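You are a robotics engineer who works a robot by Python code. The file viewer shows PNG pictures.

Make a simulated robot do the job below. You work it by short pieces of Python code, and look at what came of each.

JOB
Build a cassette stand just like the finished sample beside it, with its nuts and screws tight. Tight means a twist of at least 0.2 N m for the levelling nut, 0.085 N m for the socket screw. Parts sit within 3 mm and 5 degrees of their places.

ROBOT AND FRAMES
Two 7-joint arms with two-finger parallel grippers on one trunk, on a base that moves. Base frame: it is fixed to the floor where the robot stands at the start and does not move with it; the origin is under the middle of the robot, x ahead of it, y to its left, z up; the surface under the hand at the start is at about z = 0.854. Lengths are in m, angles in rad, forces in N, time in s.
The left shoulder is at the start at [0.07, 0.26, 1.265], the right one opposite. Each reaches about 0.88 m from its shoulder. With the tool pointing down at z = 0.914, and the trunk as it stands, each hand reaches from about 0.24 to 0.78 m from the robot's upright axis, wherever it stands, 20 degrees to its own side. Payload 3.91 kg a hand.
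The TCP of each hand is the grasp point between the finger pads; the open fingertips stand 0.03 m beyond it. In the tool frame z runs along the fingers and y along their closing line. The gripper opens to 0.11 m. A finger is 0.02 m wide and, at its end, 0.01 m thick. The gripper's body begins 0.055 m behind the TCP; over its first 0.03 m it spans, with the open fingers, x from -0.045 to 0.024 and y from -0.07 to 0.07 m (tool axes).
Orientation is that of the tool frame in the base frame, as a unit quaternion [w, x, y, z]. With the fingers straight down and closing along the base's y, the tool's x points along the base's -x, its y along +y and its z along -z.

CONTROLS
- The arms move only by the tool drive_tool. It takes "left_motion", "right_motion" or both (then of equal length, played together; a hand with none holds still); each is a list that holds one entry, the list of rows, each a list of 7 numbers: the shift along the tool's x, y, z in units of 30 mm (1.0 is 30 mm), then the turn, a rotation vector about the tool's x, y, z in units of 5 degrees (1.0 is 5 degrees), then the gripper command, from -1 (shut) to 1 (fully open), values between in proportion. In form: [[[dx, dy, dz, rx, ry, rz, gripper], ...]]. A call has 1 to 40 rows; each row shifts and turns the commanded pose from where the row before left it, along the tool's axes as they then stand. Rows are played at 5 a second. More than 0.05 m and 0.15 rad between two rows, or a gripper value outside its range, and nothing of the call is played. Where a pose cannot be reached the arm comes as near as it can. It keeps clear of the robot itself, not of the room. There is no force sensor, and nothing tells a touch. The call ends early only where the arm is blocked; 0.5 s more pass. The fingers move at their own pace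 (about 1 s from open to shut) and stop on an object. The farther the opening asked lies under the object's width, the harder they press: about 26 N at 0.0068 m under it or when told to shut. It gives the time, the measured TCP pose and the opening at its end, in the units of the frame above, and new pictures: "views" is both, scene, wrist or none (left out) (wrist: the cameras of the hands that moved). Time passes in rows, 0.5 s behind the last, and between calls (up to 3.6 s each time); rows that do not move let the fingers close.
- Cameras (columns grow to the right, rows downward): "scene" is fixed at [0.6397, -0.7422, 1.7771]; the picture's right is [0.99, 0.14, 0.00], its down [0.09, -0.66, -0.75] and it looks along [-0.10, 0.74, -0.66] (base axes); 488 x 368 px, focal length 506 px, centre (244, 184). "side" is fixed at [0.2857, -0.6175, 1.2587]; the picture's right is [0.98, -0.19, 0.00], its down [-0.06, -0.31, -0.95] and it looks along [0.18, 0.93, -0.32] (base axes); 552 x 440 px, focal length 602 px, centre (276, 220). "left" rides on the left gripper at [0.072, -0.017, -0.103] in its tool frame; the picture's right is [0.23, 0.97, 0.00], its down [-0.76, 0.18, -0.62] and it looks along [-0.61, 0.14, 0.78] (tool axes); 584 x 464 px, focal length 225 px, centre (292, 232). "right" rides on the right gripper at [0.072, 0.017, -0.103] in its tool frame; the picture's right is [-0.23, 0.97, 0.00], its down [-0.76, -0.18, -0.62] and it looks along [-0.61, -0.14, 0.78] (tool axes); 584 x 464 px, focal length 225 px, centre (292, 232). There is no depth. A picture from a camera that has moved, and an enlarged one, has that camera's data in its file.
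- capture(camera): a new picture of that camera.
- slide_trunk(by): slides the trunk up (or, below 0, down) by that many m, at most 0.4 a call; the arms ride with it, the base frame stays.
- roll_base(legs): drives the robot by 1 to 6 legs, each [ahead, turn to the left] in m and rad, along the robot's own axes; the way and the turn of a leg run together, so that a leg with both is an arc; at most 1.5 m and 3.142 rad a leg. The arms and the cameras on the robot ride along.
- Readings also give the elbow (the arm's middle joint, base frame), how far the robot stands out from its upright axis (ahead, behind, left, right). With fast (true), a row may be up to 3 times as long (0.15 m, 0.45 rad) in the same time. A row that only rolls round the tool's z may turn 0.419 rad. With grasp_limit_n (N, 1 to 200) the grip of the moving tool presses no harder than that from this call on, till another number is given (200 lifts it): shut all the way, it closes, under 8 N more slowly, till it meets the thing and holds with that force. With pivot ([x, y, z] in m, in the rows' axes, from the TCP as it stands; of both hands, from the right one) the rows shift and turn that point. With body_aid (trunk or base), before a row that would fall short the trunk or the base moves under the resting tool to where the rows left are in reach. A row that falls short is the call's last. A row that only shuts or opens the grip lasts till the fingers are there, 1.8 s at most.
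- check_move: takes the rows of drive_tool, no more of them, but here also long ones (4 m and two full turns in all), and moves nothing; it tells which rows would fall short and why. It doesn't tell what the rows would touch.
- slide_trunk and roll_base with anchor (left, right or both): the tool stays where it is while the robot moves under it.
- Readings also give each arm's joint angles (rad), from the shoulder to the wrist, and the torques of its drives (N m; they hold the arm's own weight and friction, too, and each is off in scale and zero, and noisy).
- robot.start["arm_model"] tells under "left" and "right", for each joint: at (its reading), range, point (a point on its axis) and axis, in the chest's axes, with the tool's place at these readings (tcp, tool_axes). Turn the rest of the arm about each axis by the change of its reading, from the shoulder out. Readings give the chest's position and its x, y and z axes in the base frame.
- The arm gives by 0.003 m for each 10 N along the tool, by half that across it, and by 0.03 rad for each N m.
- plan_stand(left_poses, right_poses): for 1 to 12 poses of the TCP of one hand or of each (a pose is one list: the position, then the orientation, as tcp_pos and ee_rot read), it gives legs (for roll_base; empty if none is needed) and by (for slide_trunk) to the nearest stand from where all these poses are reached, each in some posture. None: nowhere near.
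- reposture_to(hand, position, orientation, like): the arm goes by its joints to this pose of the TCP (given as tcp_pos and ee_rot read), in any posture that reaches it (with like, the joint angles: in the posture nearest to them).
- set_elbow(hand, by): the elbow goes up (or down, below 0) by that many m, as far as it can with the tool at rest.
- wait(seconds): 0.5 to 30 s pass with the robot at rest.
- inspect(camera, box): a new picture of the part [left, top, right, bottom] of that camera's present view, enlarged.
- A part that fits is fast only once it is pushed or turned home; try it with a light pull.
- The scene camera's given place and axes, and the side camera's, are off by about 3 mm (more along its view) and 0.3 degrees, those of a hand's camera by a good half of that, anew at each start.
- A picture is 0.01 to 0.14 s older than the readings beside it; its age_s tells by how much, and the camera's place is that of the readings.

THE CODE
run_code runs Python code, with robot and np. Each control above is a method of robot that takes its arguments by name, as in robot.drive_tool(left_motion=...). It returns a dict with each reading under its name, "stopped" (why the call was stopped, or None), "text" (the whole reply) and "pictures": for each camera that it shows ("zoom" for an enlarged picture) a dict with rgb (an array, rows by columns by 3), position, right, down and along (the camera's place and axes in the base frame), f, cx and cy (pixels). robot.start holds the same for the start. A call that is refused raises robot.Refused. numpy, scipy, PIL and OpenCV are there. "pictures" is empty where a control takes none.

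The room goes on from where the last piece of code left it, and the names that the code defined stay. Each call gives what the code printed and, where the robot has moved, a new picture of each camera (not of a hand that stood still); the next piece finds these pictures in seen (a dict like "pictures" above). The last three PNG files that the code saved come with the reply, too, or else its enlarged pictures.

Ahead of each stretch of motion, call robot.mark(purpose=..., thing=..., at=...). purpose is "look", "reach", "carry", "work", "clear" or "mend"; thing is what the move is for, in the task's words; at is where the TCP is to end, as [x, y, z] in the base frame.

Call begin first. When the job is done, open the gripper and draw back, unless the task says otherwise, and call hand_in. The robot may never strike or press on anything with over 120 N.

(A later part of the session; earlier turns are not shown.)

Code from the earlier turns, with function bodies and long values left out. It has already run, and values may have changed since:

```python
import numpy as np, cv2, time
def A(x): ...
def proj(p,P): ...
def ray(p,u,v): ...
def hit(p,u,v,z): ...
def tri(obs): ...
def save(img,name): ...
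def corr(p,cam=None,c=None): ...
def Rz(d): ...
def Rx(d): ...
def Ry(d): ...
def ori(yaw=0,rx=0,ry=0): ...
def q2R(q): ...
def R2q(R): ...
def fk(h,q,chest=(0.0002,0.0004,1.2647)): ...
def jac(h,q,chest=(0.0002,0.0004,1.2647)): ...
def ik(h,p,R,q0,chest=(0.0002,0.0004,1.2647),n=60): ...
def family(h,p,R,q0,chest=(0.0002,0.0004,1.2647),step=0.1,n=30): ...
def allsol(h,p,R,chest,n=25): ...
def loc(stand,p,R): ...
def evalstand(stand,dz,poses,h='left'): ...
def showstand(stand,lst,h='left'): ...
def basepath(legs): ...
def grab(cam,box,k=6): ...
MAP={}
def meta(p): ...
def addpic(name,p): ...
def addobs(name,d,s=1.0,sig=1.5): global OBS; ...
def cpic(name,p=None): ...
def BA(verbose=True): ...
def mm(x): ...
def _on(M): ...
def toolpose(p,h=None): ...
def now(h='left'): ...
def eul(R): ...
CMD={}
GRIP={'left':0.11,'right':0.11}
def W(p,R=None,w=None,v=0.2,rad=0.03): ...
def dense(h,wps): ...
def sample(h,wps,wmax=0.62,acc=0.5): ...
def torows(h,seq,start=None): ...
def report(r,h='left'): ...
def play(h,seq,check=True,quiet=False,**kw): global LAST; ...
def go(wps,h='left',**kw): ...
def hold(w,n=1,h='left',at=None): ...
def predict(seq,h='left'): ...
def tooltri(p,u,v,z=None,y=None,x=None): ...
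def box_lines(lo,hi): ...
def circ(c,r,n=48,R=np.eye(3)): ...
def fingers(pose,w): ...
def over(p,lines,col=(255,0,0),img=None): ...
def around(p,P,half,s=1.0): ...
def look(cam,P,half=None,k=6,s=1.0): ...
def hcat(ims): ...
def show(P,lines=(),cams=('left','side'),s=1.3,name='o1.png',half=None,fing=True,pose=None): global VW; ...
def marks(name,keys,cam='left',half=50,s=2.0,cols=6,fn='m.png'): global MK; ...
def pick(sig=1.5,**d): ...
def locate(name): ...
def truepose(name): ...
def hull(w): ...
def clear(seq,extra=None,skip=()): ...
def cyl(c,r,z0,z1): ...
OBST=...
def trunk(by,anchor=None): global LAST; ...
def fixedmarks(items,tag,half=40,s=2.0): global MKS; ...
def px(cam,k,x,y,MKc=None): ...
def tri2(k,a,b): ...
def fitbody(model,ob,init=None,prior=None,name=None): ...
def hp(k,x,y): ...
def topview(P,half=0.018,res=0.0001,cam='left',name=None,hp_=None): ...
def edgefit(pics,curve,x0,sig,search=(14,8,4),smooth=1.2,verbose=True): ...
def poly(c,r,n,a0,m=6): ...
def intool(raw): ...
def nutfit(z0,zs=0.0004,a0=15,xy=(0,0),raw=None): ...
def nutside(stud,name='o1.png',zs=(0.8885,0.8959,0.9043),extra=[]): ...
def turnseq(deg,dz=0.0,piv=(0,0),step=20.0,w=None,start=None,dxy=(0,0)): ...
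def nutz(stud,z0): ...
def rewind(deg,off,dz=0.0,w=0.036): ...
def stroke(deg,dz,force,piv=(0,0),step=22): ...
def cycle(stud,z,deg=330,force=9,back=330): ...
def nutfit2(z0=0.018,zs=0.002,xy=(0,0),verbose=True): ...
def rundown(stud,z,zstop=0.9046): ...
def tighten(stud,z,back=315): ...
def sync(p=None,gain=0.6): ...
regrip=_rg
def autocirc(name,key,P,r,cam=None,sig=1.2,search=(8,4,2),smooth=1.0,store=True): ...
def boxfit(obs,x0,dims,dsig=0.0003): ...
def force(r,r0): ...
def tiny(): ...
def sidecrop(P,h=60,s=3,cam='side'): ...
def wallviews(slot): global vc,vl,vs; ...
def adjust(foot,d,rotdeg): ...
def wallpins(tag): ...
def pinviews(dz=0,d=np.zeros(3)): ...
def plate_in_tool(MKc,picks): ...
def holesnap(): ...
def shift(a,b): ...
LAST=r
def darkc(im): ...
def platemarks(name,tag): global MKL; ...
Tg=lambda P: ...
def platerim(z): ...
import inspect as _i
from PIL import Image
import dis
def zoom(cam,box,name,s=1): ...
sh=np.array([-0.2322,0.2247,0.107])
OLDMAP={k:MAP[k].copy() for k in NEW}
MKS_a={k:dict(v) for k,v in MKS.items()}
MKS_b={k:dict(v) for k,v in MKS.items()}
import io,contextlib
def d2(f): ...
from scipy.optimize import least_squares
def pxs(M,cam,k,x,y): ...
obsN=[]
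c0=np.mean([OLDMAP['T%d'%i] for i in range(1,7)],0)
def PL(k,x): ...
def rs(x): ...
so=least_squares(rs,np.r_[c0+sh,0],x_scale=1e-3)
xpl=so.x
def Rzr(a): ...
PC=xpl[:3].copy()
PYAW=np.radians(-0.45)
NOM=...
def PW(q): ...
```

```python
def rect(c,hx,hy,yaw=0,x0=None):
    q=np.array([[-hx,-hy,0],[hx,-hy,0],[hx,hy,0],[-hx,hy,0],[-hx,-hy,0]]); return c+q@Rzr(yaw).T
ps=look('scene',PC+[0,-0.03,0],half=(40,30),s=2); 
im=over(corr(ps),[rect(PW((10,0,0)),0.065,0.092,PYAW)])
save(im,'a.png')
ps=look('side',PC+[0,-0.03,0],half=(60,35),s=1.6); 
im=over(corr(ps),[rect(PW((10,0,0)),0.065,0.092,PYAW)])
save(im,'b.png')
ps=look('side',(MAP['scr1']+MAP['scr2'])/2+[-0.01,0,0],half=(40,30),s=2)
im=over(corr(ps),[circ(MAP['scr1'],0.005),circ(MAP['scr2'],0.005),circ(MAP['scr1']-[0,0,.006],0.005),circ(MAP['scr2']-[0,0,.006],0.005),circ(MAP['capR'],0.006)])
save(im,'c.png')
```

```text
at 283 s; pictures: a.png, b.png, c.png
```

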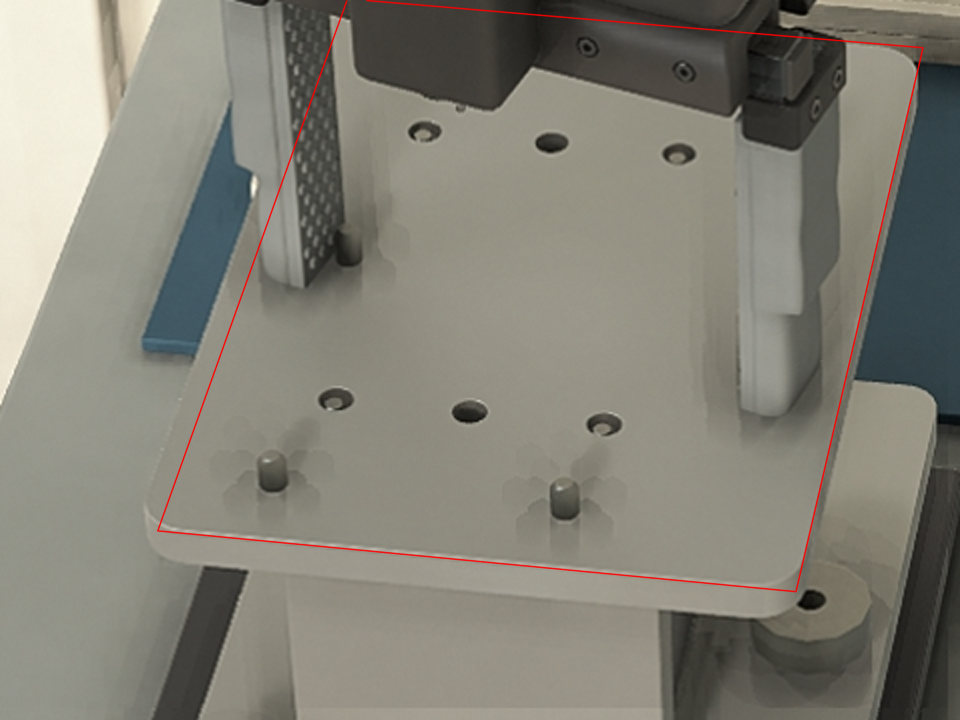

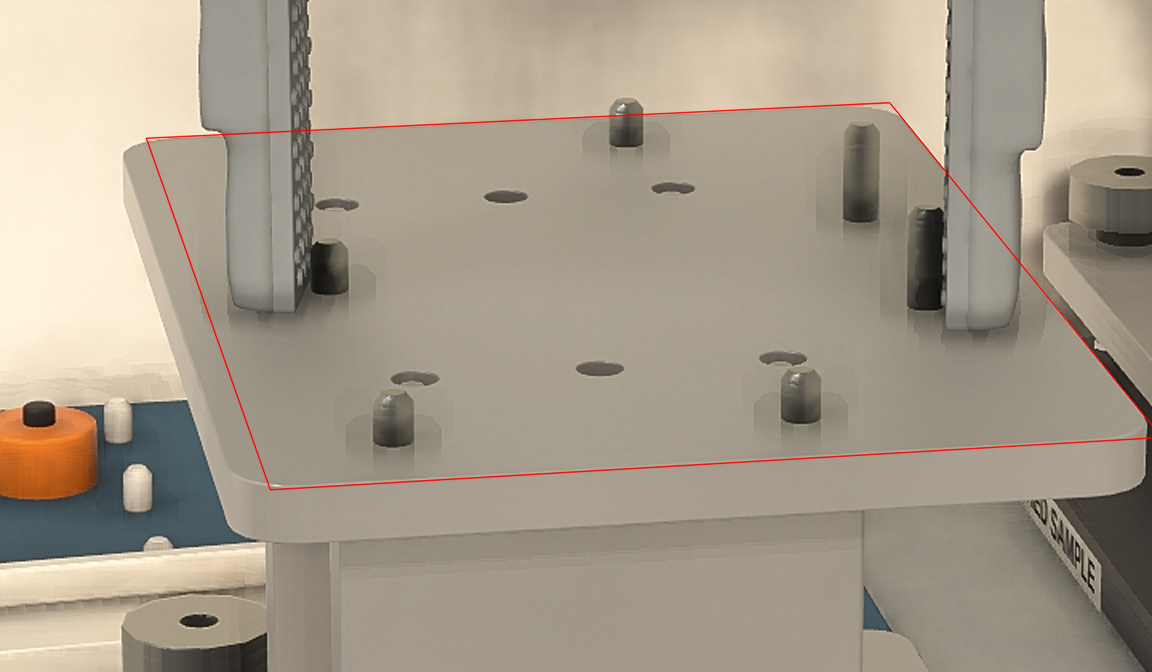

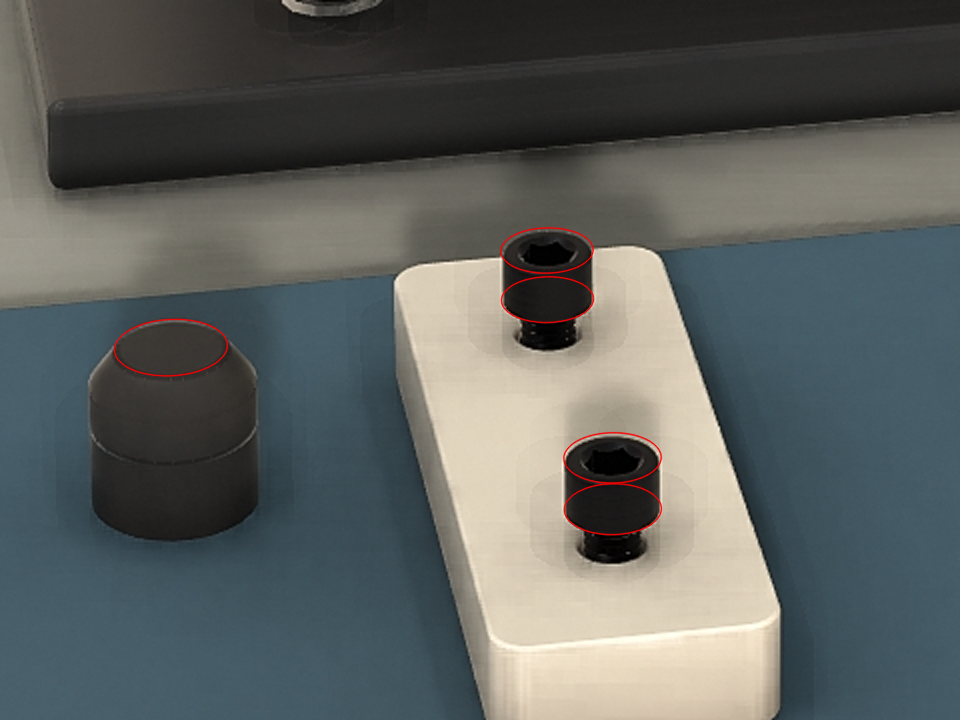

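```python
OBST['top']=([0.370,0.147,0.978],[0.507,0.332,0.9872])
for k in ('npO','npB1','npB2','npL1','npL2','npR1','npR2'):
    OBST[k]=((MAP[k]-[.003,.003,.016]).tolist(),(MAP[k]+[.003,.003,0]).tolist())
OBST.pop('screws'); OBST['holder']=([0.377,0.006,0.85],[0.407,0.089,0.8645])
for k in('scr1','scr2'): OBST[k]=((MAP[k]-[.005,.005,.01]).tolist(),(MAP[k]+[.005,.005,0]).tolist())
OBST['tray']=([0.445,-0.16,0.85],[0.56,0.11,0.866])
p0,R0=CMD['left']; pu=p0+[0,0,0.0036]
S=MAP['scr1']; Rg=ori(-12)
CMD['left']=(pu,R0); g0=GRIP['left']; GRIP['left']=0.108
seq=sample('left',[W(pu+[0,0,0.028],R0,0.108,v=0.12,rad=0.012),W([0.398,0.085,1.045],ori(-45),0.04,v=0.2,rad=0.04),W([S[0],S[1],0.99],Rg,0.026,v=0.15,rad=0.02),W([S[0],S[1],0.922],Rg,0.026,v=0.12,rad=0.005),W([S[0],S[1],0.914],Rg,0.026,v=0.03)],wmax=0.68)
CMD['left']=(p0,R0); GRIP['left']=g0
seq=[(pu,R0,0.108)]*2+seq
predict(seq); clear(seq[2:])
for p,R,w in seq: print(mm(p),np.round(eul(R),1),round(w,3))
print(robot.check_move(left_motion=torows('left',seq[:40]))['text'])
```

```text
rows 21 max elbow y 0.407 max ik err 0.0000 end q [ 1.3   0.78 -2.07  1.94 -0.97 -0.42  2.78] end elbow [0.419 0.267 1.307]
clearance mm: {'npB2': (np.float64(2.8), 0), 'npO': (np.float64(5.7), 0), 'top': (np.float64(10.3), 0), 'scr1': (np.float64(12.5), 18), 'scr2': (np.float64(17.5), 18), 'holder': (np.float64(19.5), 18), 'npR2': (np.float64(20.9), 5), 'capR': (np.float64(21.3), 18), 'wallB': (np.float64(21.7), 0), 'npR1': (np.float64(23.1), 4), 'web': (np.float64(29.7), 0)}
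[ 438.7  224.5 1018.3] [-105.2    0.2   -0. ] 0.108
[ 438.7  224.5 1018.3] [-105.2    0.2   -0. ] 0.108
[ 438.7  224.5 1027.6] [-105.2    0.2   -0. ] 0.108
[ 437.1  219.  1045.1] [-103.4    0.2    0. ] 0.106
[ 432.3  202.7 1046.1] [-95.8   0.2   0. ] 0.097
[ 427.3  185.3 1045.9] [-88.3   0.2   0. ] 0.089
[ 422.2  167.9 1045.8] [-80.8   0.1   0. ] 0.08
[ 417.1  150.5 1045.6] [-73.3   0.1   0. ] 0.072
[ 412.1  133.2 1045.4] [-65.8   0.1   0. ] 0.063
[ 407.   115.8 1045.3] [-58.3   0.    0. ] 0.055
[ 402.2   99.7 1043.3] [-50.8   0.    0. ] 0.047
[ 398.7   88.1 1036.7] [-43.3   0.    0. ] 0.039
[ 396.6   81.6 1028.3] [-35.8   0.    0. ] 0.036
[ 395.    77.1 1017.1] [-28.2   0.    0. ] 0.033
[ 393.7   73.6 1004.6] [-20.7   0.    0. ] 0.03
[392.7  71.  991.9] [-13.2   0.    0. ] 0.027
[392.1  69.4 970.8] [-12.   0.   0.] 0.026
[392.1  69.4 947.7] [-12.   0.   0.] 0.026
[392.1  69.4 926.6] [-12.   0.   0.] 0.026
[392.1  69.4 918.9] [-12.   0.   0.] 0.026
[392.1  69.4 914. ] [-12.   0.   0.] 0.026
Traceback (most recent call last):
  File "code118", line 16, in <module>
    print(robot.check_move(left_motion=torows('left',seq[:40]))['text'])
          ~~~~~~~~~~~~~~~~^^^^^^^^^^^^^^^^^^^^^^^^^^^^^^^^^^^^^
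Refused: motion must be a list of 1 entries
at 283 s; pictures: none, as the robot has not moved
```

```python
clear(seq[13:])
robot.mark(purpose='clear',thing='top plate',at=[0.439,0.2245,1.046])
play('left',seq[:2],quiet=True)
robot.mark(purpose='reach',thing='first socket screw',at=[float(S[0]),float(S[1]),0.8995])
play('left',seq[2:])
show(S,[circ(S,0.005),circ(S-[0,0,0.006],0.005)])
```

```text
clearance mm: {'top': (np.float64(12.0), 5), 'scr1': (np.float64(12.5), 7), 'scr2': (np.float64(17.5), 7), 'holder': (np.float64(19.5), 7), 'capR': (np.float64(21.3), 7), 'npR1': (np.float64(29.1), 6)}
t 287.7 stopped: None | tcp [391.4  69.3 913.3] [-12.     0.09   0.12] | err [-0.65 -0.08 -0.75] [0.09 0.12 0.  ] | w 0.0266
   q [1.319, 0.763, -2.105, 1.946, -0.956, -0.412, 2.801] tq [18.55, 2.81, 5.23, 2.51, -0.04, -0.06, -0.03] elbow [0.4213, 0.2616, 1.3098] trunk 0.033
panel x offsets [0, 763]
at 288 s; pictures: scene, left, side, o1.png
```

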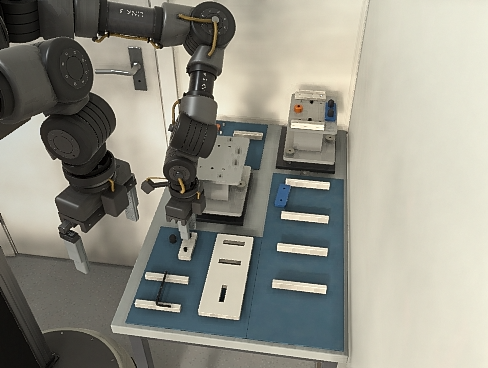

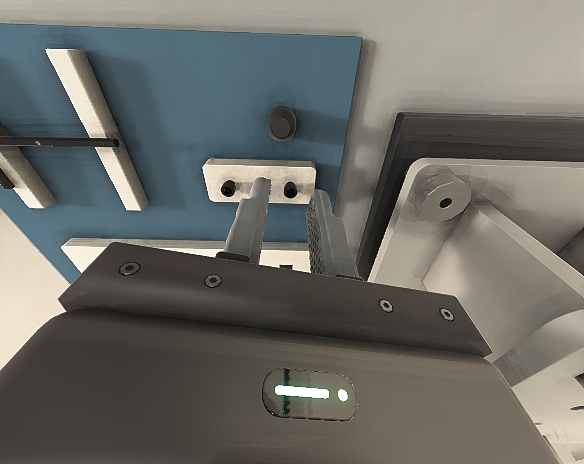

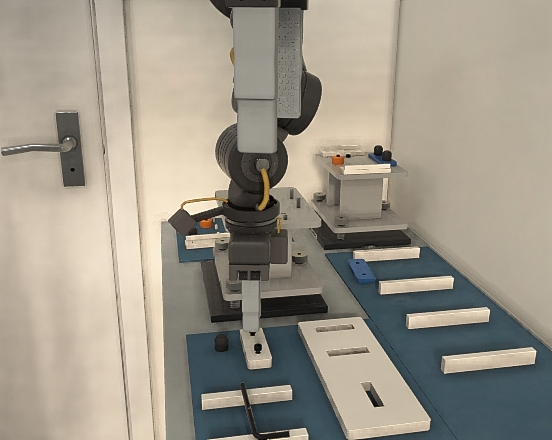

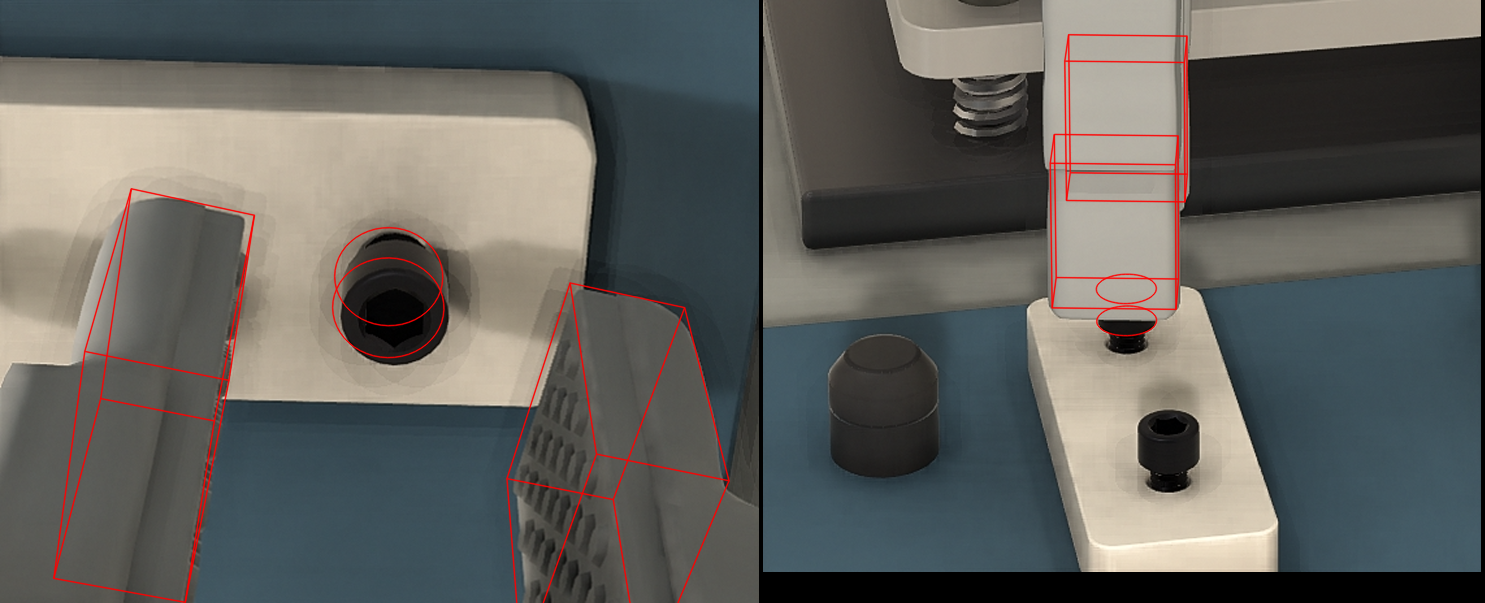

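```python
marks('L27m',['scr1','scr2','capR','nR','matRn','nL'],half=60,s=2.0,cols=6)
d2(autocirc); d2(intool); d2(tooltri); d2(toolpose); d2(show)
```

```text
## autocirc (name, key, P, r, cam=None, sig=1.2, search=(8, 4, 2), smooth=1.0, store=True)
 cam ?IF_TRUE PIC name [] 'cam' [] look cam P () =>raw
 name PIC ?IF_FALSE
 robot capture cam ('camera',) () 'pictures' [] cam [] =>b, cam b 'cam' =>STORE_SUBSCR b 'f' [] 6 *= =>STORE_SUBSCR b 'cx' [] 6 *= =>STORE_SUBSCR b 'cy' [] 6 *= =>STORE_SUBSCR addpic name, b ()
 name, raw () =>q
 edgefit q P <code object <lambda> at 0x7f91e7bf5f00, file "code79", line 9> P 0 [] P 1 [] r (0.002, 0.002, 0.0001) search, smooth False ('search', 'smooth', 'verbose') () =>x
 A x 0 [] x 1 [] P 2 [] () =>X proj cpic name () X () =>uv
 store ?IF_FALSE addobs name, key uv 1.0 sig ()
 q circ X, x 2 [] () () =>im proj q, X () =>u =>v int max 30 1.6 r * q 'f' [] * np linalg norm X, q 'position' [] - () / () () =>h
 cv2 getRectSubPix im 2 h * 2 h * float u () float v () () =>im, X cv2 resize im (150, 150) cv2 INTER_CUBIC ('interpolation',) () RET
 circ x 0 [] x 1 [] P 2 [] x 2 [] 48 () RET
## intool (raw)
 toolpose raw () =>pt, R corr raw () =>q, R T q 'position' [] pt - @ q 'position' =>STORE_SUBSCR
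 ('right', 'down', 'along') =>k, R T q, k [] @ q, k =>STORE_SUBSCR
 q RET
## tooltri (p, u, v, z=None, y=None, x=None)
 toolpose p () =>pt, R ray corr p () u, v () =>o, d R T o, pt - @ =>o, R T d @ =>d
 z ?IF_NONE 2 z ?IF_NONE 1 y x =>i, val
 o, d val, o i [] - * d, i [] / + RET
## toolpose (p, h=None)
 h ?IF_TRUE p 'cam' []
 _on camR p () () T MC h [] @ =>R
 A p 'position' [] () R MT h [] @ - R RET
## show (P, lines=(), cams=('left', 'side'), s=1.3, name='o1.png', half=None, fing=True, pose=None)
 pose ?IF_TRUE now 'left' () =>ims =>VW
 cams =>cam
 look cam, P half, s ('half', 's') () =>raw, raw VW cam =>STORE_SUBSCR corr raw () =>p
 ims append over p, fing ?IF_FALSE fingers pose LAST 'left_width' [] () lines () + () ()
 print 'panel x offsets' np cumsum 0 ims None -1 =>i, i shape 1 [] 4 + =>i + () tolist () ()
 save hcat ims () name ()
 =>i
at 288 s; pictures: m.png
```

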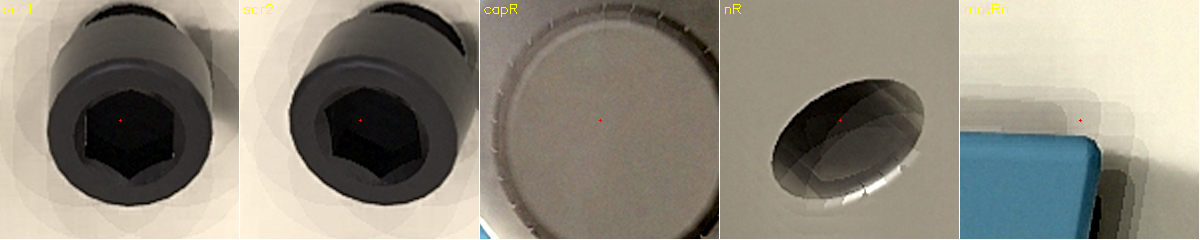

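```python
pick(scr1=(129.5,133),scr2=(374,133),capR=(610,131),nR=(848,138),matRn=(1101,137))
p,R=locate('L27m'); print(mm(p),eul(R))
o=hp('scr1',129.5,133); X=hit(o[0],o[1],o[2],MAP['scr1'][2]); print('scr1',mm(X),'in tool',mm(R.T@(X-p)))
o=hp('scr2',374,133); X2=hit(o[0],o[1],o[2],MAP['scr2'][2]); print('scr2',mm(X2), np.linalg.norm(X2-X))
print(mm(CMD['left'][0]))
```

```text
L27m res [ 0.4 -0.4 -1.  -0.6  1.1  1.1  1.2 -0.5 -1.9  0.1] corr [-0.62 -0.72 -0.08] [-0.014  0.008 -0.064]
[390.8  68.7 912.9] [-11.94   0.06   0.1 ]
scr1 [392.1  69.3 873.9] in tool [-1.2  0.9 39. ]
scr2 [392.   25.4 873.9] 0.043944898313789026
[392.1  69.4 914. ]
at 288 s; pictures: none, as the robot has not moved
```

```python
pc,Rc=CMD['left']; d=np.array([0.3921,0.06935,0.8975])-p
robot.mark(purpose='reach',thing='first socket screw',at=[0.3921,0.0694,0.8975])
seq=sample('left',[W(pc+[d[0],d[1],-0.007],Rc,0.022,v=0.03,rad=0.002),W(pc+d,Rc,0.020,v=0.018)])
print(len(seq))
r0=play('left',seq)
r=play('left',hold(0.0,1),grasp_limit_n=200)
print(force(r,r0))
show(S,[circ(S,0.005),circ(S-[0,0,0.006],0.005)])
```

```text
4
t 289.4 stopped: None | tcp [392.4  67.6 899.1] [-12.     0.14   0.18] | err [-0.94 -2.47  0.46] [ 0.14  0.18 -0.  ] | w 0.0195
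   q [1.286, 0.752, -2.101, 1.901, -0.929, -0.414, 2.768] tq [18.64, 2.97, 5.05, 2.46, -0.03, 0.05, -0.03] elbow [0.4237, 0.2571, 1.3016] trunk 0.033
t 290.2 stopped: None | tcp [392.7  67.7 898.9] [-12.     0.13   0.2 ] | err [-0.67 -2.39  0.34] [0.13 0.2  0.  ] | w 0.0088
   q [1.286, 0.752, -2.101, 1.901, -0.929, -0.414, 2.766] tq [18.13, 2.69, 4.96, 2.44, 0.03, -0.04, -0.05] elbow [0.4196, 0.2606, 1.3015] trunk 0.033
[-0.2  0.3  1.6]
panel x offsets [0, 763]
at 290 s; pictures: scene, left, side, o1.png
```

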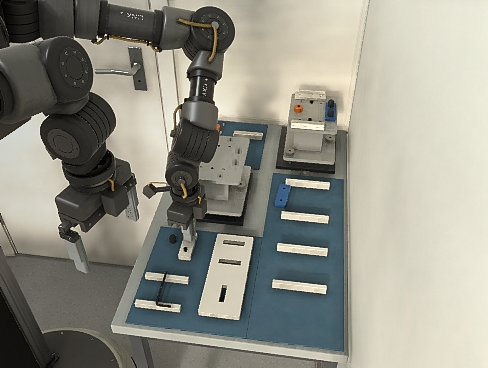

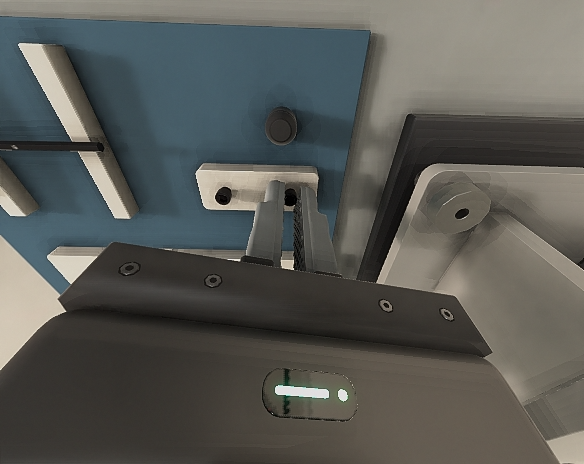

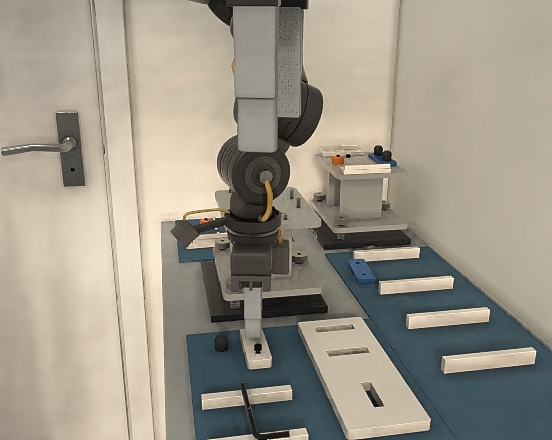

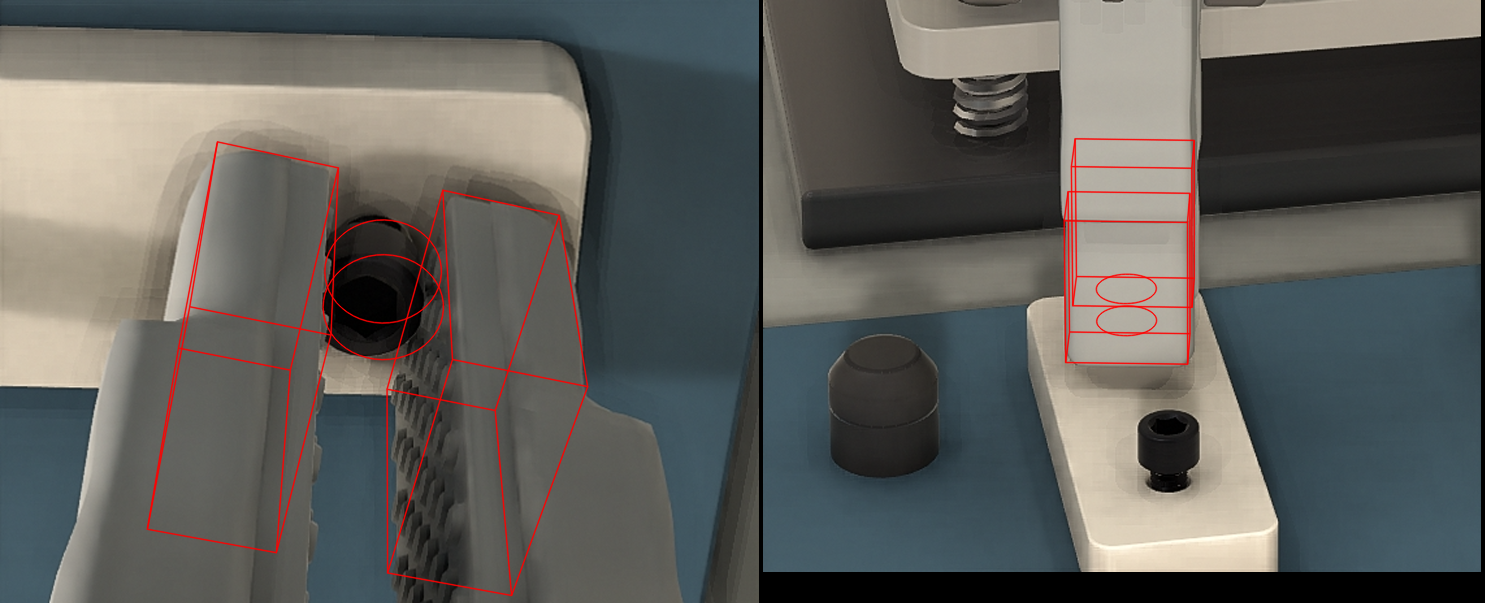

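```python
OBST.pop('scr1')
pc,Rc=CMD['left']; H2=MAP['nT2']
ext=np.array([[0,0,0.047],[0.003,0,0.047],[-0.003,0,0.047],[0,0.003,0.047],[0,-0.003,0.047]])
for yw in (15,25,30):
    Rt=ori(yw)
    seq=sample('left',[W(pc+[-0.0005,-0.0008,0.018],Rc,0.0,v=0.04,rad=0.002),W([0.393,0.069,1.055],ori(-8),0.0,v=0.2,rad=0.035),W([H2[0],H2[1],1.066],Rt,0.0,v=0.2,rad=0.015),W([H2[0],H2[1],1.049],Rt,0.0,v=0.06,rad=0.002),W([H2[0],H2[1],1.042],Rt,0.0,v=0.015)])
    predict(seq)
clear([(p,R,0.009) for p,R,w in seq],extra=ext)
for p,R,w in seq: print(mm(p),np.round(eul(R),1),round(w,3))
```

```text
rows 17 max elbow y 0.451 max ik err 0.0179 end q [ 1.29  1.43 -1.59  1.98 -1.3  -0.15  2.7 ] end elbow [0.278 0.449 1.374]
rows 17 max elbow y 0.451 max ik err 0.0193 end q [ 1.2   1.43 -1.49  1.97 -1.32 -0.16  2.87] end elbow [0.277 0.45  1.37 ]
rows 17 max elbow y 0.452 max ik err 0.0223 end q [ 1.09  1.43 -1.36  1.97 -1.35 -0.17  2.95] end elbow [0.276 0.45  1.365]
clearance mm: {'holder': (np.float64(-6.9), 0), 'table': (np.float64(5.4), 0), 'top': (np.float64(7.8), 16), 'wallA': (np.float64(9.5), 16), 'capR': (np.float64(20.0), 0), 'npR1': (np.float64(20.7), 8), 'scr2': (np.float64(23.3), 0), 'npL2': (np.float64(27.5), 16), 'wallB': (np.float64(28.7), 9), 'npL1': (np.float64(29.3), 16)}
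[393.2  69.8 904.6] [-12.   0.   0.] 0.0
[393.   69.4 912.3] [-12.   0.   0.] 0.0
[392.8  69.2 921.6] [-11.9   0.    0. ] 0.0
[392.9  69.2 946.3] [-11.1   0.    0. ] 0.0
[392.9  69.1 984. ] [-10.   0.   0.] 0.0
[ 393.    69.1 1022.2] [-9.  0.  0.] 0.0
[ 395.4   82.7 1050.9] [-6.4  0.   0. ] 0.0
[ 401.3  116.2 1057.4] [0.3 0.  0. ] 0.0
[ 407.9  153.8 1059.3] [6.9 0.  0. ] 0.0
[ 414.5  191.3 1061.2] [13.5  0.   0. ] 0.0
[ 421.   228.9 1063.1] [20.1  0.   0. ] 0.0
[ 427.2  264.3 1064.9] [26.3  0.   0. ] 0.0
[ 430.6  283.4 1063.5] [30.  0.  0.] 0.0
[ 430.9  285.3 1052.5] [30.  0.  0.] 0.0
[ 430.9  285.3 1047.5] [30.  0.  0.] 0.0
[ 430.9  285.3 1044.6] [30.  0.  0.] 0.0
[ 430.9  285.3 1042. ] [30.  0.  0.] 0.0
at 290 s; pictures: none, as the robot has not moved
```

```python
def qpath(seq,h='left'):
    r=LAST; q=A(r[h+'_joint angles']); M=A(r['chest axes']).T; c=A(r['chest position']); out=[]
    for p,R,w in seq:
        q,e=ik(h,M.T@(p-c),M.T@R,q,(0,0,0)); out.append((q.copy(),e))
    return out
for (p,R,w),(q,e) in zip(seq,qpath(seq)): print(mm(p),q.round(2),np.round(e,4))
print([ (j['range']) for j in robot.start['arm_model']['left']['joints']] if 'joints' in robot.start['arm_model']['left'] else robot.start['arm_model']['left'].keys())
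print(robot.check_move(left_motion=[torows('left',seq)])['text'])
```

```text
[393.2  69.8 904.6] [ 1.3   0.77 -2.1   1.92 -0.94 -0.42  2.77] 0.0
[393.   69.4 912.3] [ 1.31  0.77 -2.1   1.94 -0.95 -0.41  2.79] 0.0
[392.8  69.2 921.6] [ 1.33  0.78 -2.1   1.97 -0.97 -0.41  2.81] 0.0
[392.9  69.2 946.3] [ 1.39  0.79 -2.08  2.03 -1.03 -0.39  2.88] 0.0
[392.9  69.1 984. ] [ 1.47  0.81 -2.07  2.12 -1.1  -0.34  2.97] 0.0
[ 393.    69.1 1022.2] [ 1.25  0.89 -1.57  2.16 -1.47 -0.31  3.  ] 0.0084
[ 395.4   82.7 1050.9] [ 1.33  0.96 -1.59  2.18 -1.47 -0.24  3.  ] 0.0198
[ 401.3  116.2 1057.4] [ 1.31  1.07 -1.55  2.17 -1.47 -0.22  3.  ] 0.0223
[ 407.9  153.8 1059.3] [ 1.27  1.17 -1.49  2.16 -1.47 -0.2   3.  ] 0.018
[ 414.5  191.3 1061.2] [ 1.22  1.26 -1.43  2.14 -1.47 -0.19  3.  ] 0.0122
[ 421.   228.9 1063.1] [ 1.15  1.34 -1.34  2.1  -1.47 -0.17  3.  ] 0.0053
[ 427.2  264.3 1064.9] [ 1.14  1.41 -1.33  2.05 -1.44 -0.15  3.  ] 0.0
[ 430.6  283.4 1063.5] [ 1.13  1.44 -1.34  2.01 -1.41 -0.13  2.98] 0.0
[ 430.9  285.3 1052.5] [ 1.11  1.44 -1.35  1.99 -1.38 -0.15  2.96] 0.0
[ 430.9  285.3 1047.5] [ 1.1   1.43 -1.36  1.98 -1.36 -0.16  2.96] 0.0
[ 430.9  285.3 1044.6] [ 1.09  1.43 -1.36  1.98 -1.35 -0.16  2.95] 0.0
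[ 430.9  285.3 1042. ] [ 1.09  1.43 -1.36  1.97 -1.35 -0.17  2.95] 0.0
dict_keys(['at', 'range', 'point', 'axis', 'slides', 'tcp', 'tool_axes'])
left hand would fall short: row 6, 7 (row 6: joint 5, 7 at its end (1 is at the shoulder); short by 0.008 m and 0.0 rad; another posture of the arm reaches the last pose; with body_aid the robot looks for a place from which the rows are in reach)
at 290 s; pictures: scene, side
```

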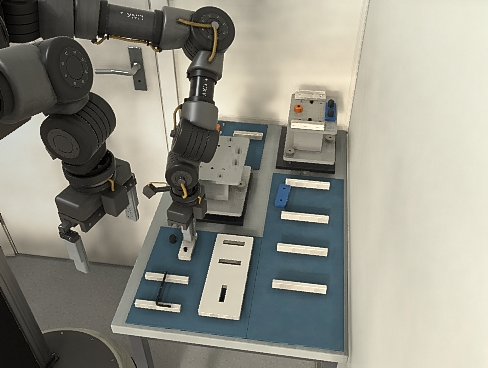

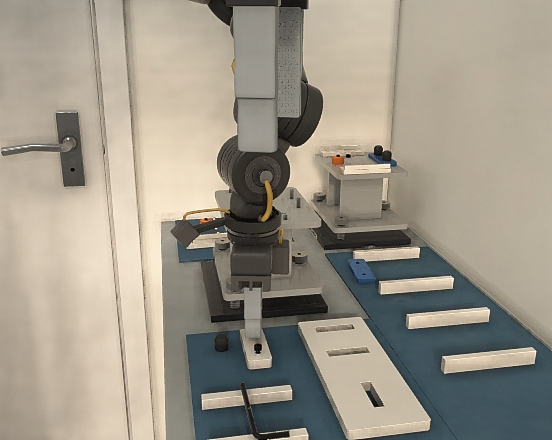

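```python
Rt=ori(20)
seq=sample('left',[W(pc+[-0.0005,-0.0008,0.018],Rc,0.0,v=0.04,rad=0.002),W([0.393,0.069,1.055],ori(-30),0.0,v=0.2,rad=0.035),W([H2[0],H2[1],1.064],Rt,0.0,v=0.2,rad=0.015),W([H2[0],H2[1],1.049],Rt,0.0,v=0.06,rad=0.002),W([H2[0],H2[1],1.042],Rt,0.0,v=0.015)])
predict(seq); print(max(q[6] for q,e in qpath(seq)))
clear([(p,R,0.009) for p,R,w in seq[3:]],extra=ext)
robot.mark(purpose='carry',thing='first socket screw',at=[float(H2[0]),float(H2[1]),1.024])
r=play('left',seq)
show(H2+[0,0,0.008],[circ(H2,0.0036)])
```

```text
rows 18 max elbow y 0.448 max ik err 0.0000 end q [ 1.73  1.41 -2.12  1.98 -1.2  -0.13  2.8 ] end elbow [0.285 0.446 1.396]
2.8200669308973434
clearance mm: {'top': (np.float64(7.8), 14), 'wallA': (np.float64(9.5), 14), 'npR1': (np.float64(19.6), 6), 'npL2': (np.float64(25.8), 14), 'wallB': (np.float64(27.8), 7), 'npL1': (np.float64(28.5), 14), 'npO': (np.float64(29.4), 8)}
t 294.3 stopped: None | tcp [ 431.   281.6 1042.9] [19.96  0.1  -0.2 ] | err [ 0.09 -3.72  0.89] [ 0.1  -0.2  -0.04] | w 0.0088
   q [1.656, 1.408, -2.042, 1.984, -1.208, -0.143, 2.806] tq [10.59, -1.33, 6.44, 0.74, 0.1, -0.14, -0.11] elbow [0.2852, 0.4458, 1.3952] trunk 0.033
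panel x offsets [0, 763]
at 294 s; pictures: scene, left, side, o1.png
```

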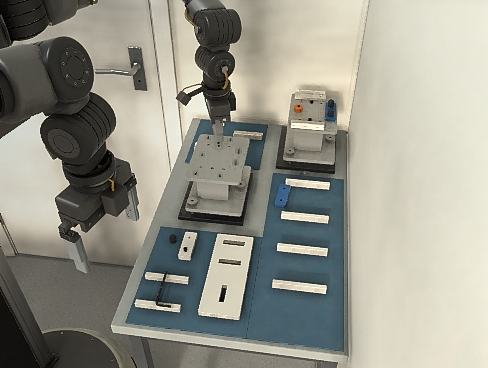

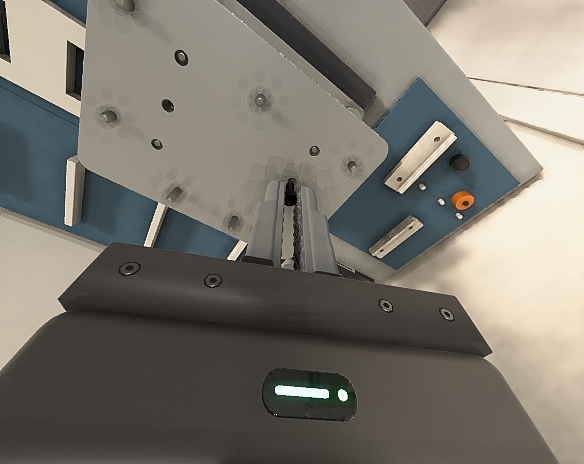

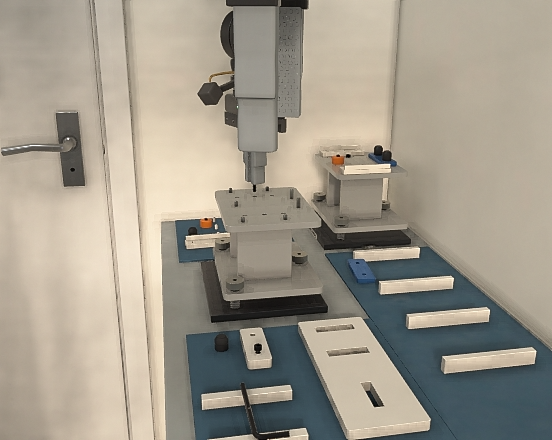

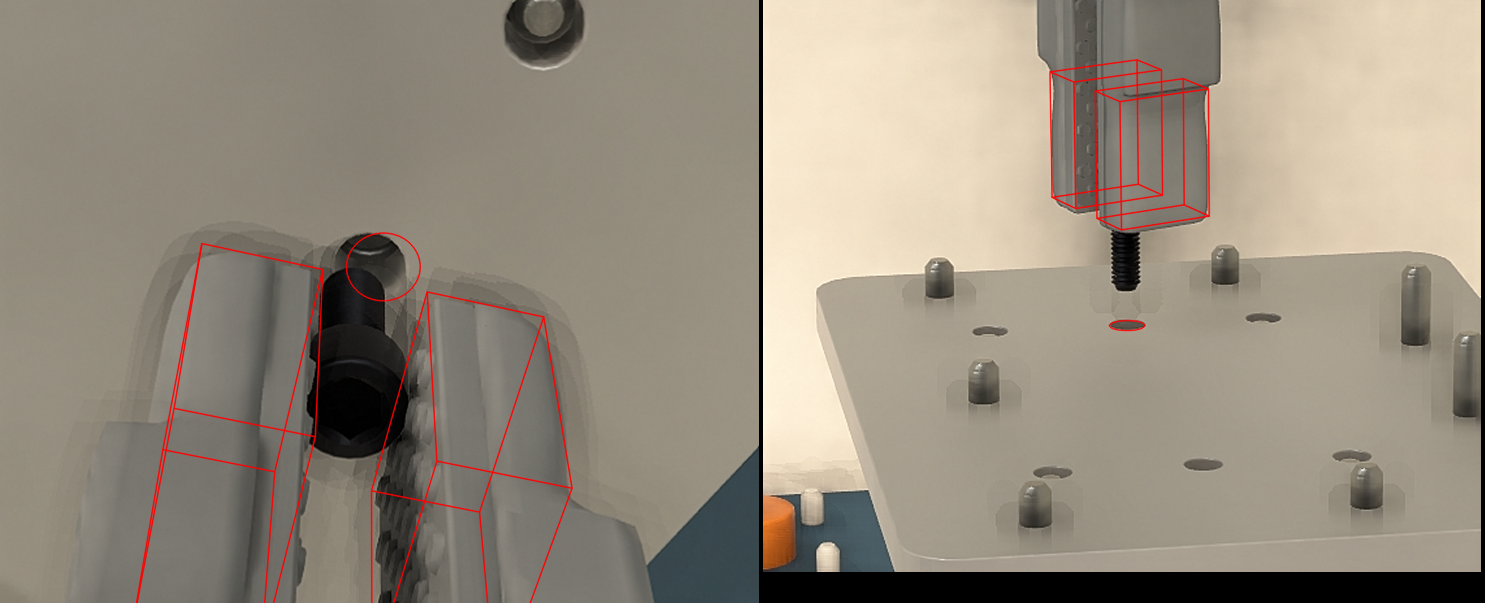

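```python
p,R=now()
tip=p+R@np.array([0,0,0.0455]); head=p+R@np.array([0,0,0.0255])
fixedmarks([('tip',tip),('nT2',MAP['nT2'])],'F28',half=50,s=3.0); Image.open('f.png').save('a.png')
marks('L28m',['nT1','nT4','nT5','nT6','npO','npL1','npR2','nT2',('tip',tip),('head',head)],half=60,s=2.0,cols=5)
print(mm(p))
```

```text
[ 431.   281.6 1042.9]
at 294 s; pictures: f.png, a.png, m.png
```

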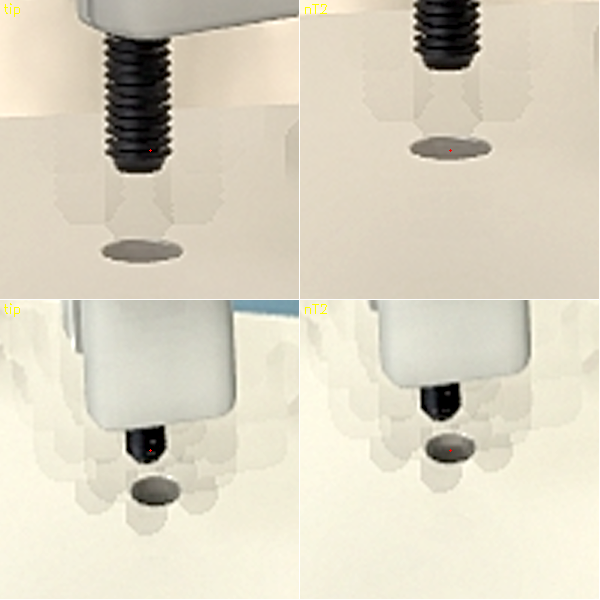

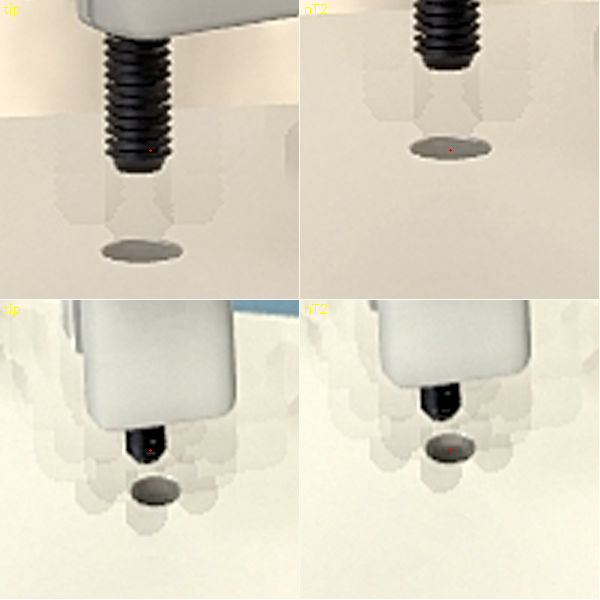

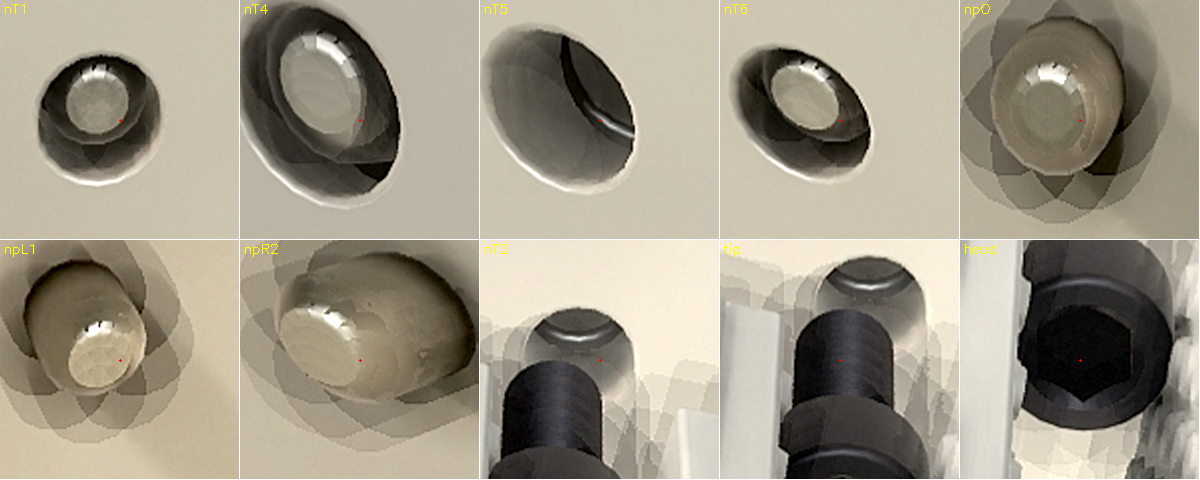

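```python
pick(nT1=(99,119),nT4=(319,104),nT5=(560,110),nT6=(801,113),npO=(1048,116),npL1=(98,359),npR2=(320,348),nT2=(579,364))
p,R=locate('L28m'); print(mm(p),eul(R))
Xt=tri2('tip',(138.5,169),(145.5,456)); Xh=tri2('nT2',(451,148),(450.5,448.5))
Xt2,e=tri([px('side','tip',138.5,161),px('scene','tip',145.5,450),hp('tip',845,352)]); print('thread end',mm(Xt2),e,'tool',mm(R.T@(Xt2-p)))
print('tip in tool',mm(R.T@(Xt-p)))
o=hp('head',1092,355)
for z in (0.023,0.024,0.025,0.026): 
    q=o[0]; oo,dd=ray(q,o[1],o[2]); oo=R.T@(oo-p); dd=R.T@dd; print(z,mm(oo+dd*(z-oo[2])/dd[2]))
o=hp('tip',845,352)
for z in (0.044,0.045,0.046): 
    q=o[0]; oo,dd=ray(q,o[1],o[2]); oo=R.T@(oo-p); dd=R.T@dd; print(z,mm(oo+dd*(z-oo[2])/dd[2]))
print(mm(MAP['nT2']),mm(CMD['left'][0]))
```

```text
L28m res [-0.6 -0.4  0.4  0.7  0.8  0.4  1.2  0.6  0.3 -1.3  0.5  0.2 -1.6  1.  -0.6 -1.4] corr [ 1.35 -0.19  0.95] [-0.001  0.047 -0.06 ]
[ 430.6  283.  1042. ] [20.04  0.1  -0.2 ]
tip [430.3 282.7 995.4] [0.03, 0.03]
nT2 [431.  285.4 987.1] [0.03, 0.03]
thread end [430.3 283.2 996.1] [0.11, 0.13, 0.03] tool [ 0.4  0.2 45.9]
tip in tool [ 0.6 -0.2 46.6]
0.023 [ 1.9  0.3 23. ]
0.024 [ 1.3  0.4 24. ]
0.025 [ 0.7  0.5 25. ]
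0.026 [ 0.2  0.6 26. ]
0.044 [ 1.3  0.  44. ]
0.045 [ 0.8  0.1 45. ]
0.046 [ 0.3  0.2 46. ]
[430.9 285.3 987. ] [ 430.9  285.3 1042. ]
at 294 s; pictures: none, as the robot has not moved
```

```python
SCT=np.array([0.0005,0.0002,0.0467])
pc,Rc=CMD['left']; d=MAP['nT2']-np.array([0.4303,0.2830,0.9954])
seq=sample('left',[W(pc+[d[0],d[1],-0.003],Rc,0.0,v=0.012,rad=0.001),W(pc+[d[0],d[1],-0.0065],Rc,0.0,v=0.012)])
r=play('left',seq)
def platepics(tag,keys,extra=(),half=60):
    p,R=now()
    marks(tag,list(keys)+list(extra),half=half,s=2.0,cols=5)
p,R=now(); tip=p+R@SCT
fixedmarks([('tip',tip)],'F29',half=50,s=3.0)
marks('L29m',['nT1','nT4','nT5','nT6','npO','npL1','npR2','nT2'],half=60,s=2.0,cols=4)
print(mm(p),mm(tip))
```

```text
t 295.6 stopped: None | tcp [ 429.7  285.6 1036.4] [19.99  0.13 -0.25] | err [-1.86 -1.92  0.86] [ 0.13 -0.25 -0.01] | w 0.0088
   q [1.641, 1.407, -2.047, 1.969, -1.187, -0.147, 2.789] tq [10.43, -0.42, 6.45, 0.97, 0.11, -0.13, -0.01] elbow [0.2843, 0.4429, 1.3953] trunk 0.029
[ 429.7  285.6 1036.4] [429.3 285.8 989.7]
at 296 s; pictures: scene, left, side, f.png, m.png
```

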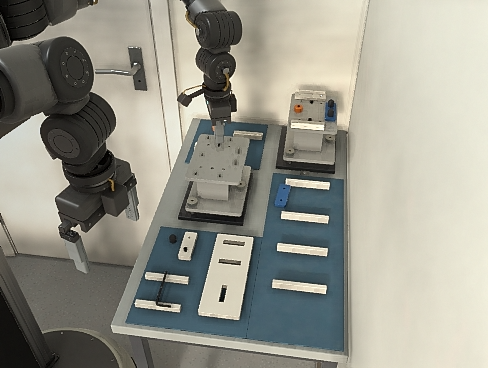

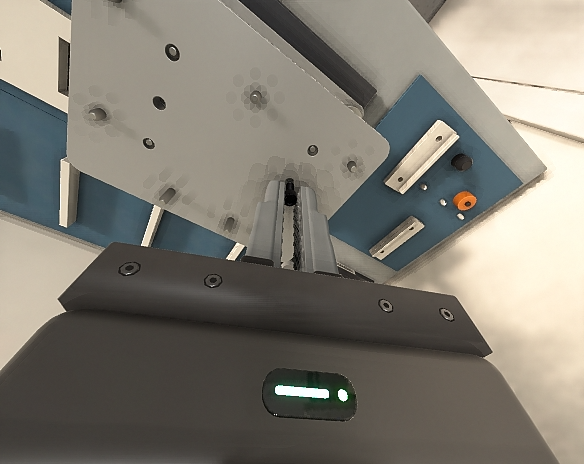

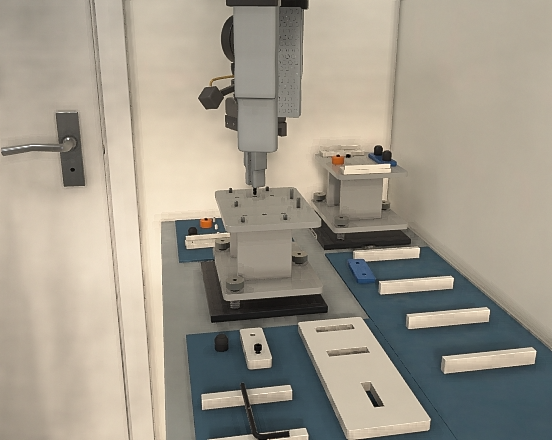

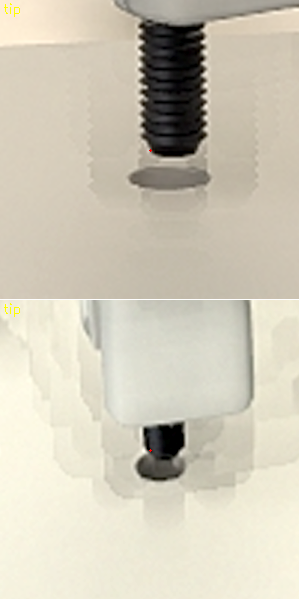

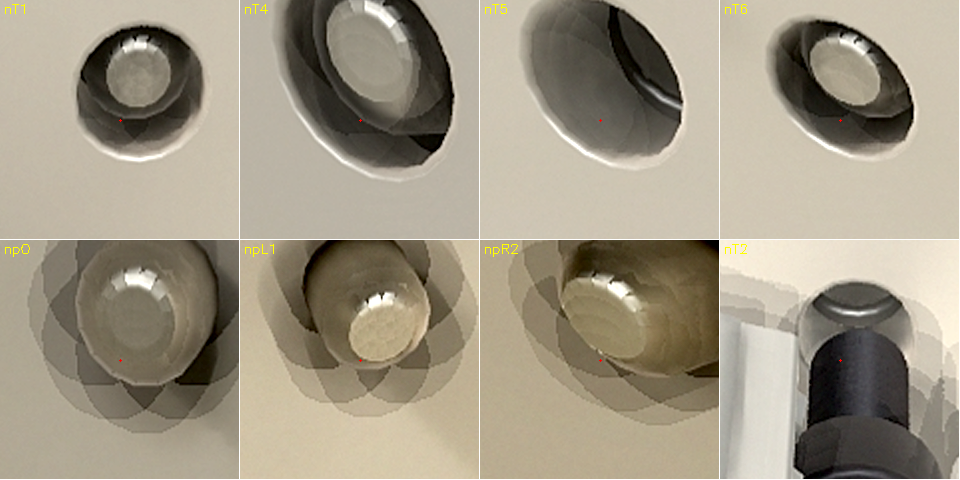

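```python
pick(nT1=(140,91),nT4=(364,75),nT5=(601,81),nT6=(840,87),npO=(138,314),npL1=(379,333),npR2=(607,318),nT2=(857,339))
p,R=locate('L29m'); tip=p+R@SCT; print(mm(p),'tip',mm(tip),'off',mm(MAP['nT2']-tip))
d=MAP['nT2']-tip
assert np.linalg.norm(d[:2])<0.0012
pc,Rc=CMD['left']; r0=LAST
seq=sample('left',[W(pc+[0.7*d[0],0.7*d[1],-0.002],Rc,0.0,v=0.01,rad=0.001),W(pc+[0.7*d[0],0.7*d[1],d[2]-0.0095],Rc,0.0,v=0.012)])
r=play('left',seq); print(force(r,r0))
marks('L30m',['nT1','nT4','nT5','nT6','npO','npL1','npR2','nT2'],half=60,s=2.0,cols=4)
show(H2+[0,0,0.008],[circ(H2,0.0036)])
```

```text
L29m res [-0.8 -0.2  1.2 -1.2  1.6  0.1  1.4  0.4 -0.9  1.6  0.6 -0.3 -2.4  1.1 -1.  -1.3] corr [-0.78  1.25  1.04] [-0.018 -0.025 -0.037]
[ 431.5  285.8 1036.4] tip [431.2 285.9 989.7] off [-0.3 -0.7 -2.7]
t 297.1 stopped: None | tcp [ 430.8  284.4 1022.6] [20.04  0.06 -0.25] | err [-0.58 -2.72 -0.69] [ 0.06 -0.25  0.04] | w 0.0088
   q [1.604, 1.395, -2.058, 1.953, -1.141, -0.162, 2.782] tq [11.27, 0.24, 6.36, 1.08, 0.13, 0.02, -0.12] elbow [0.2897, 0.4395, 1.3937] trunk 0.029
[ 0.5  0.3 -1.4]
panel x offsets [0, 763]
at 297 s; pictures: scene, left, side, m.png, o1.png
```

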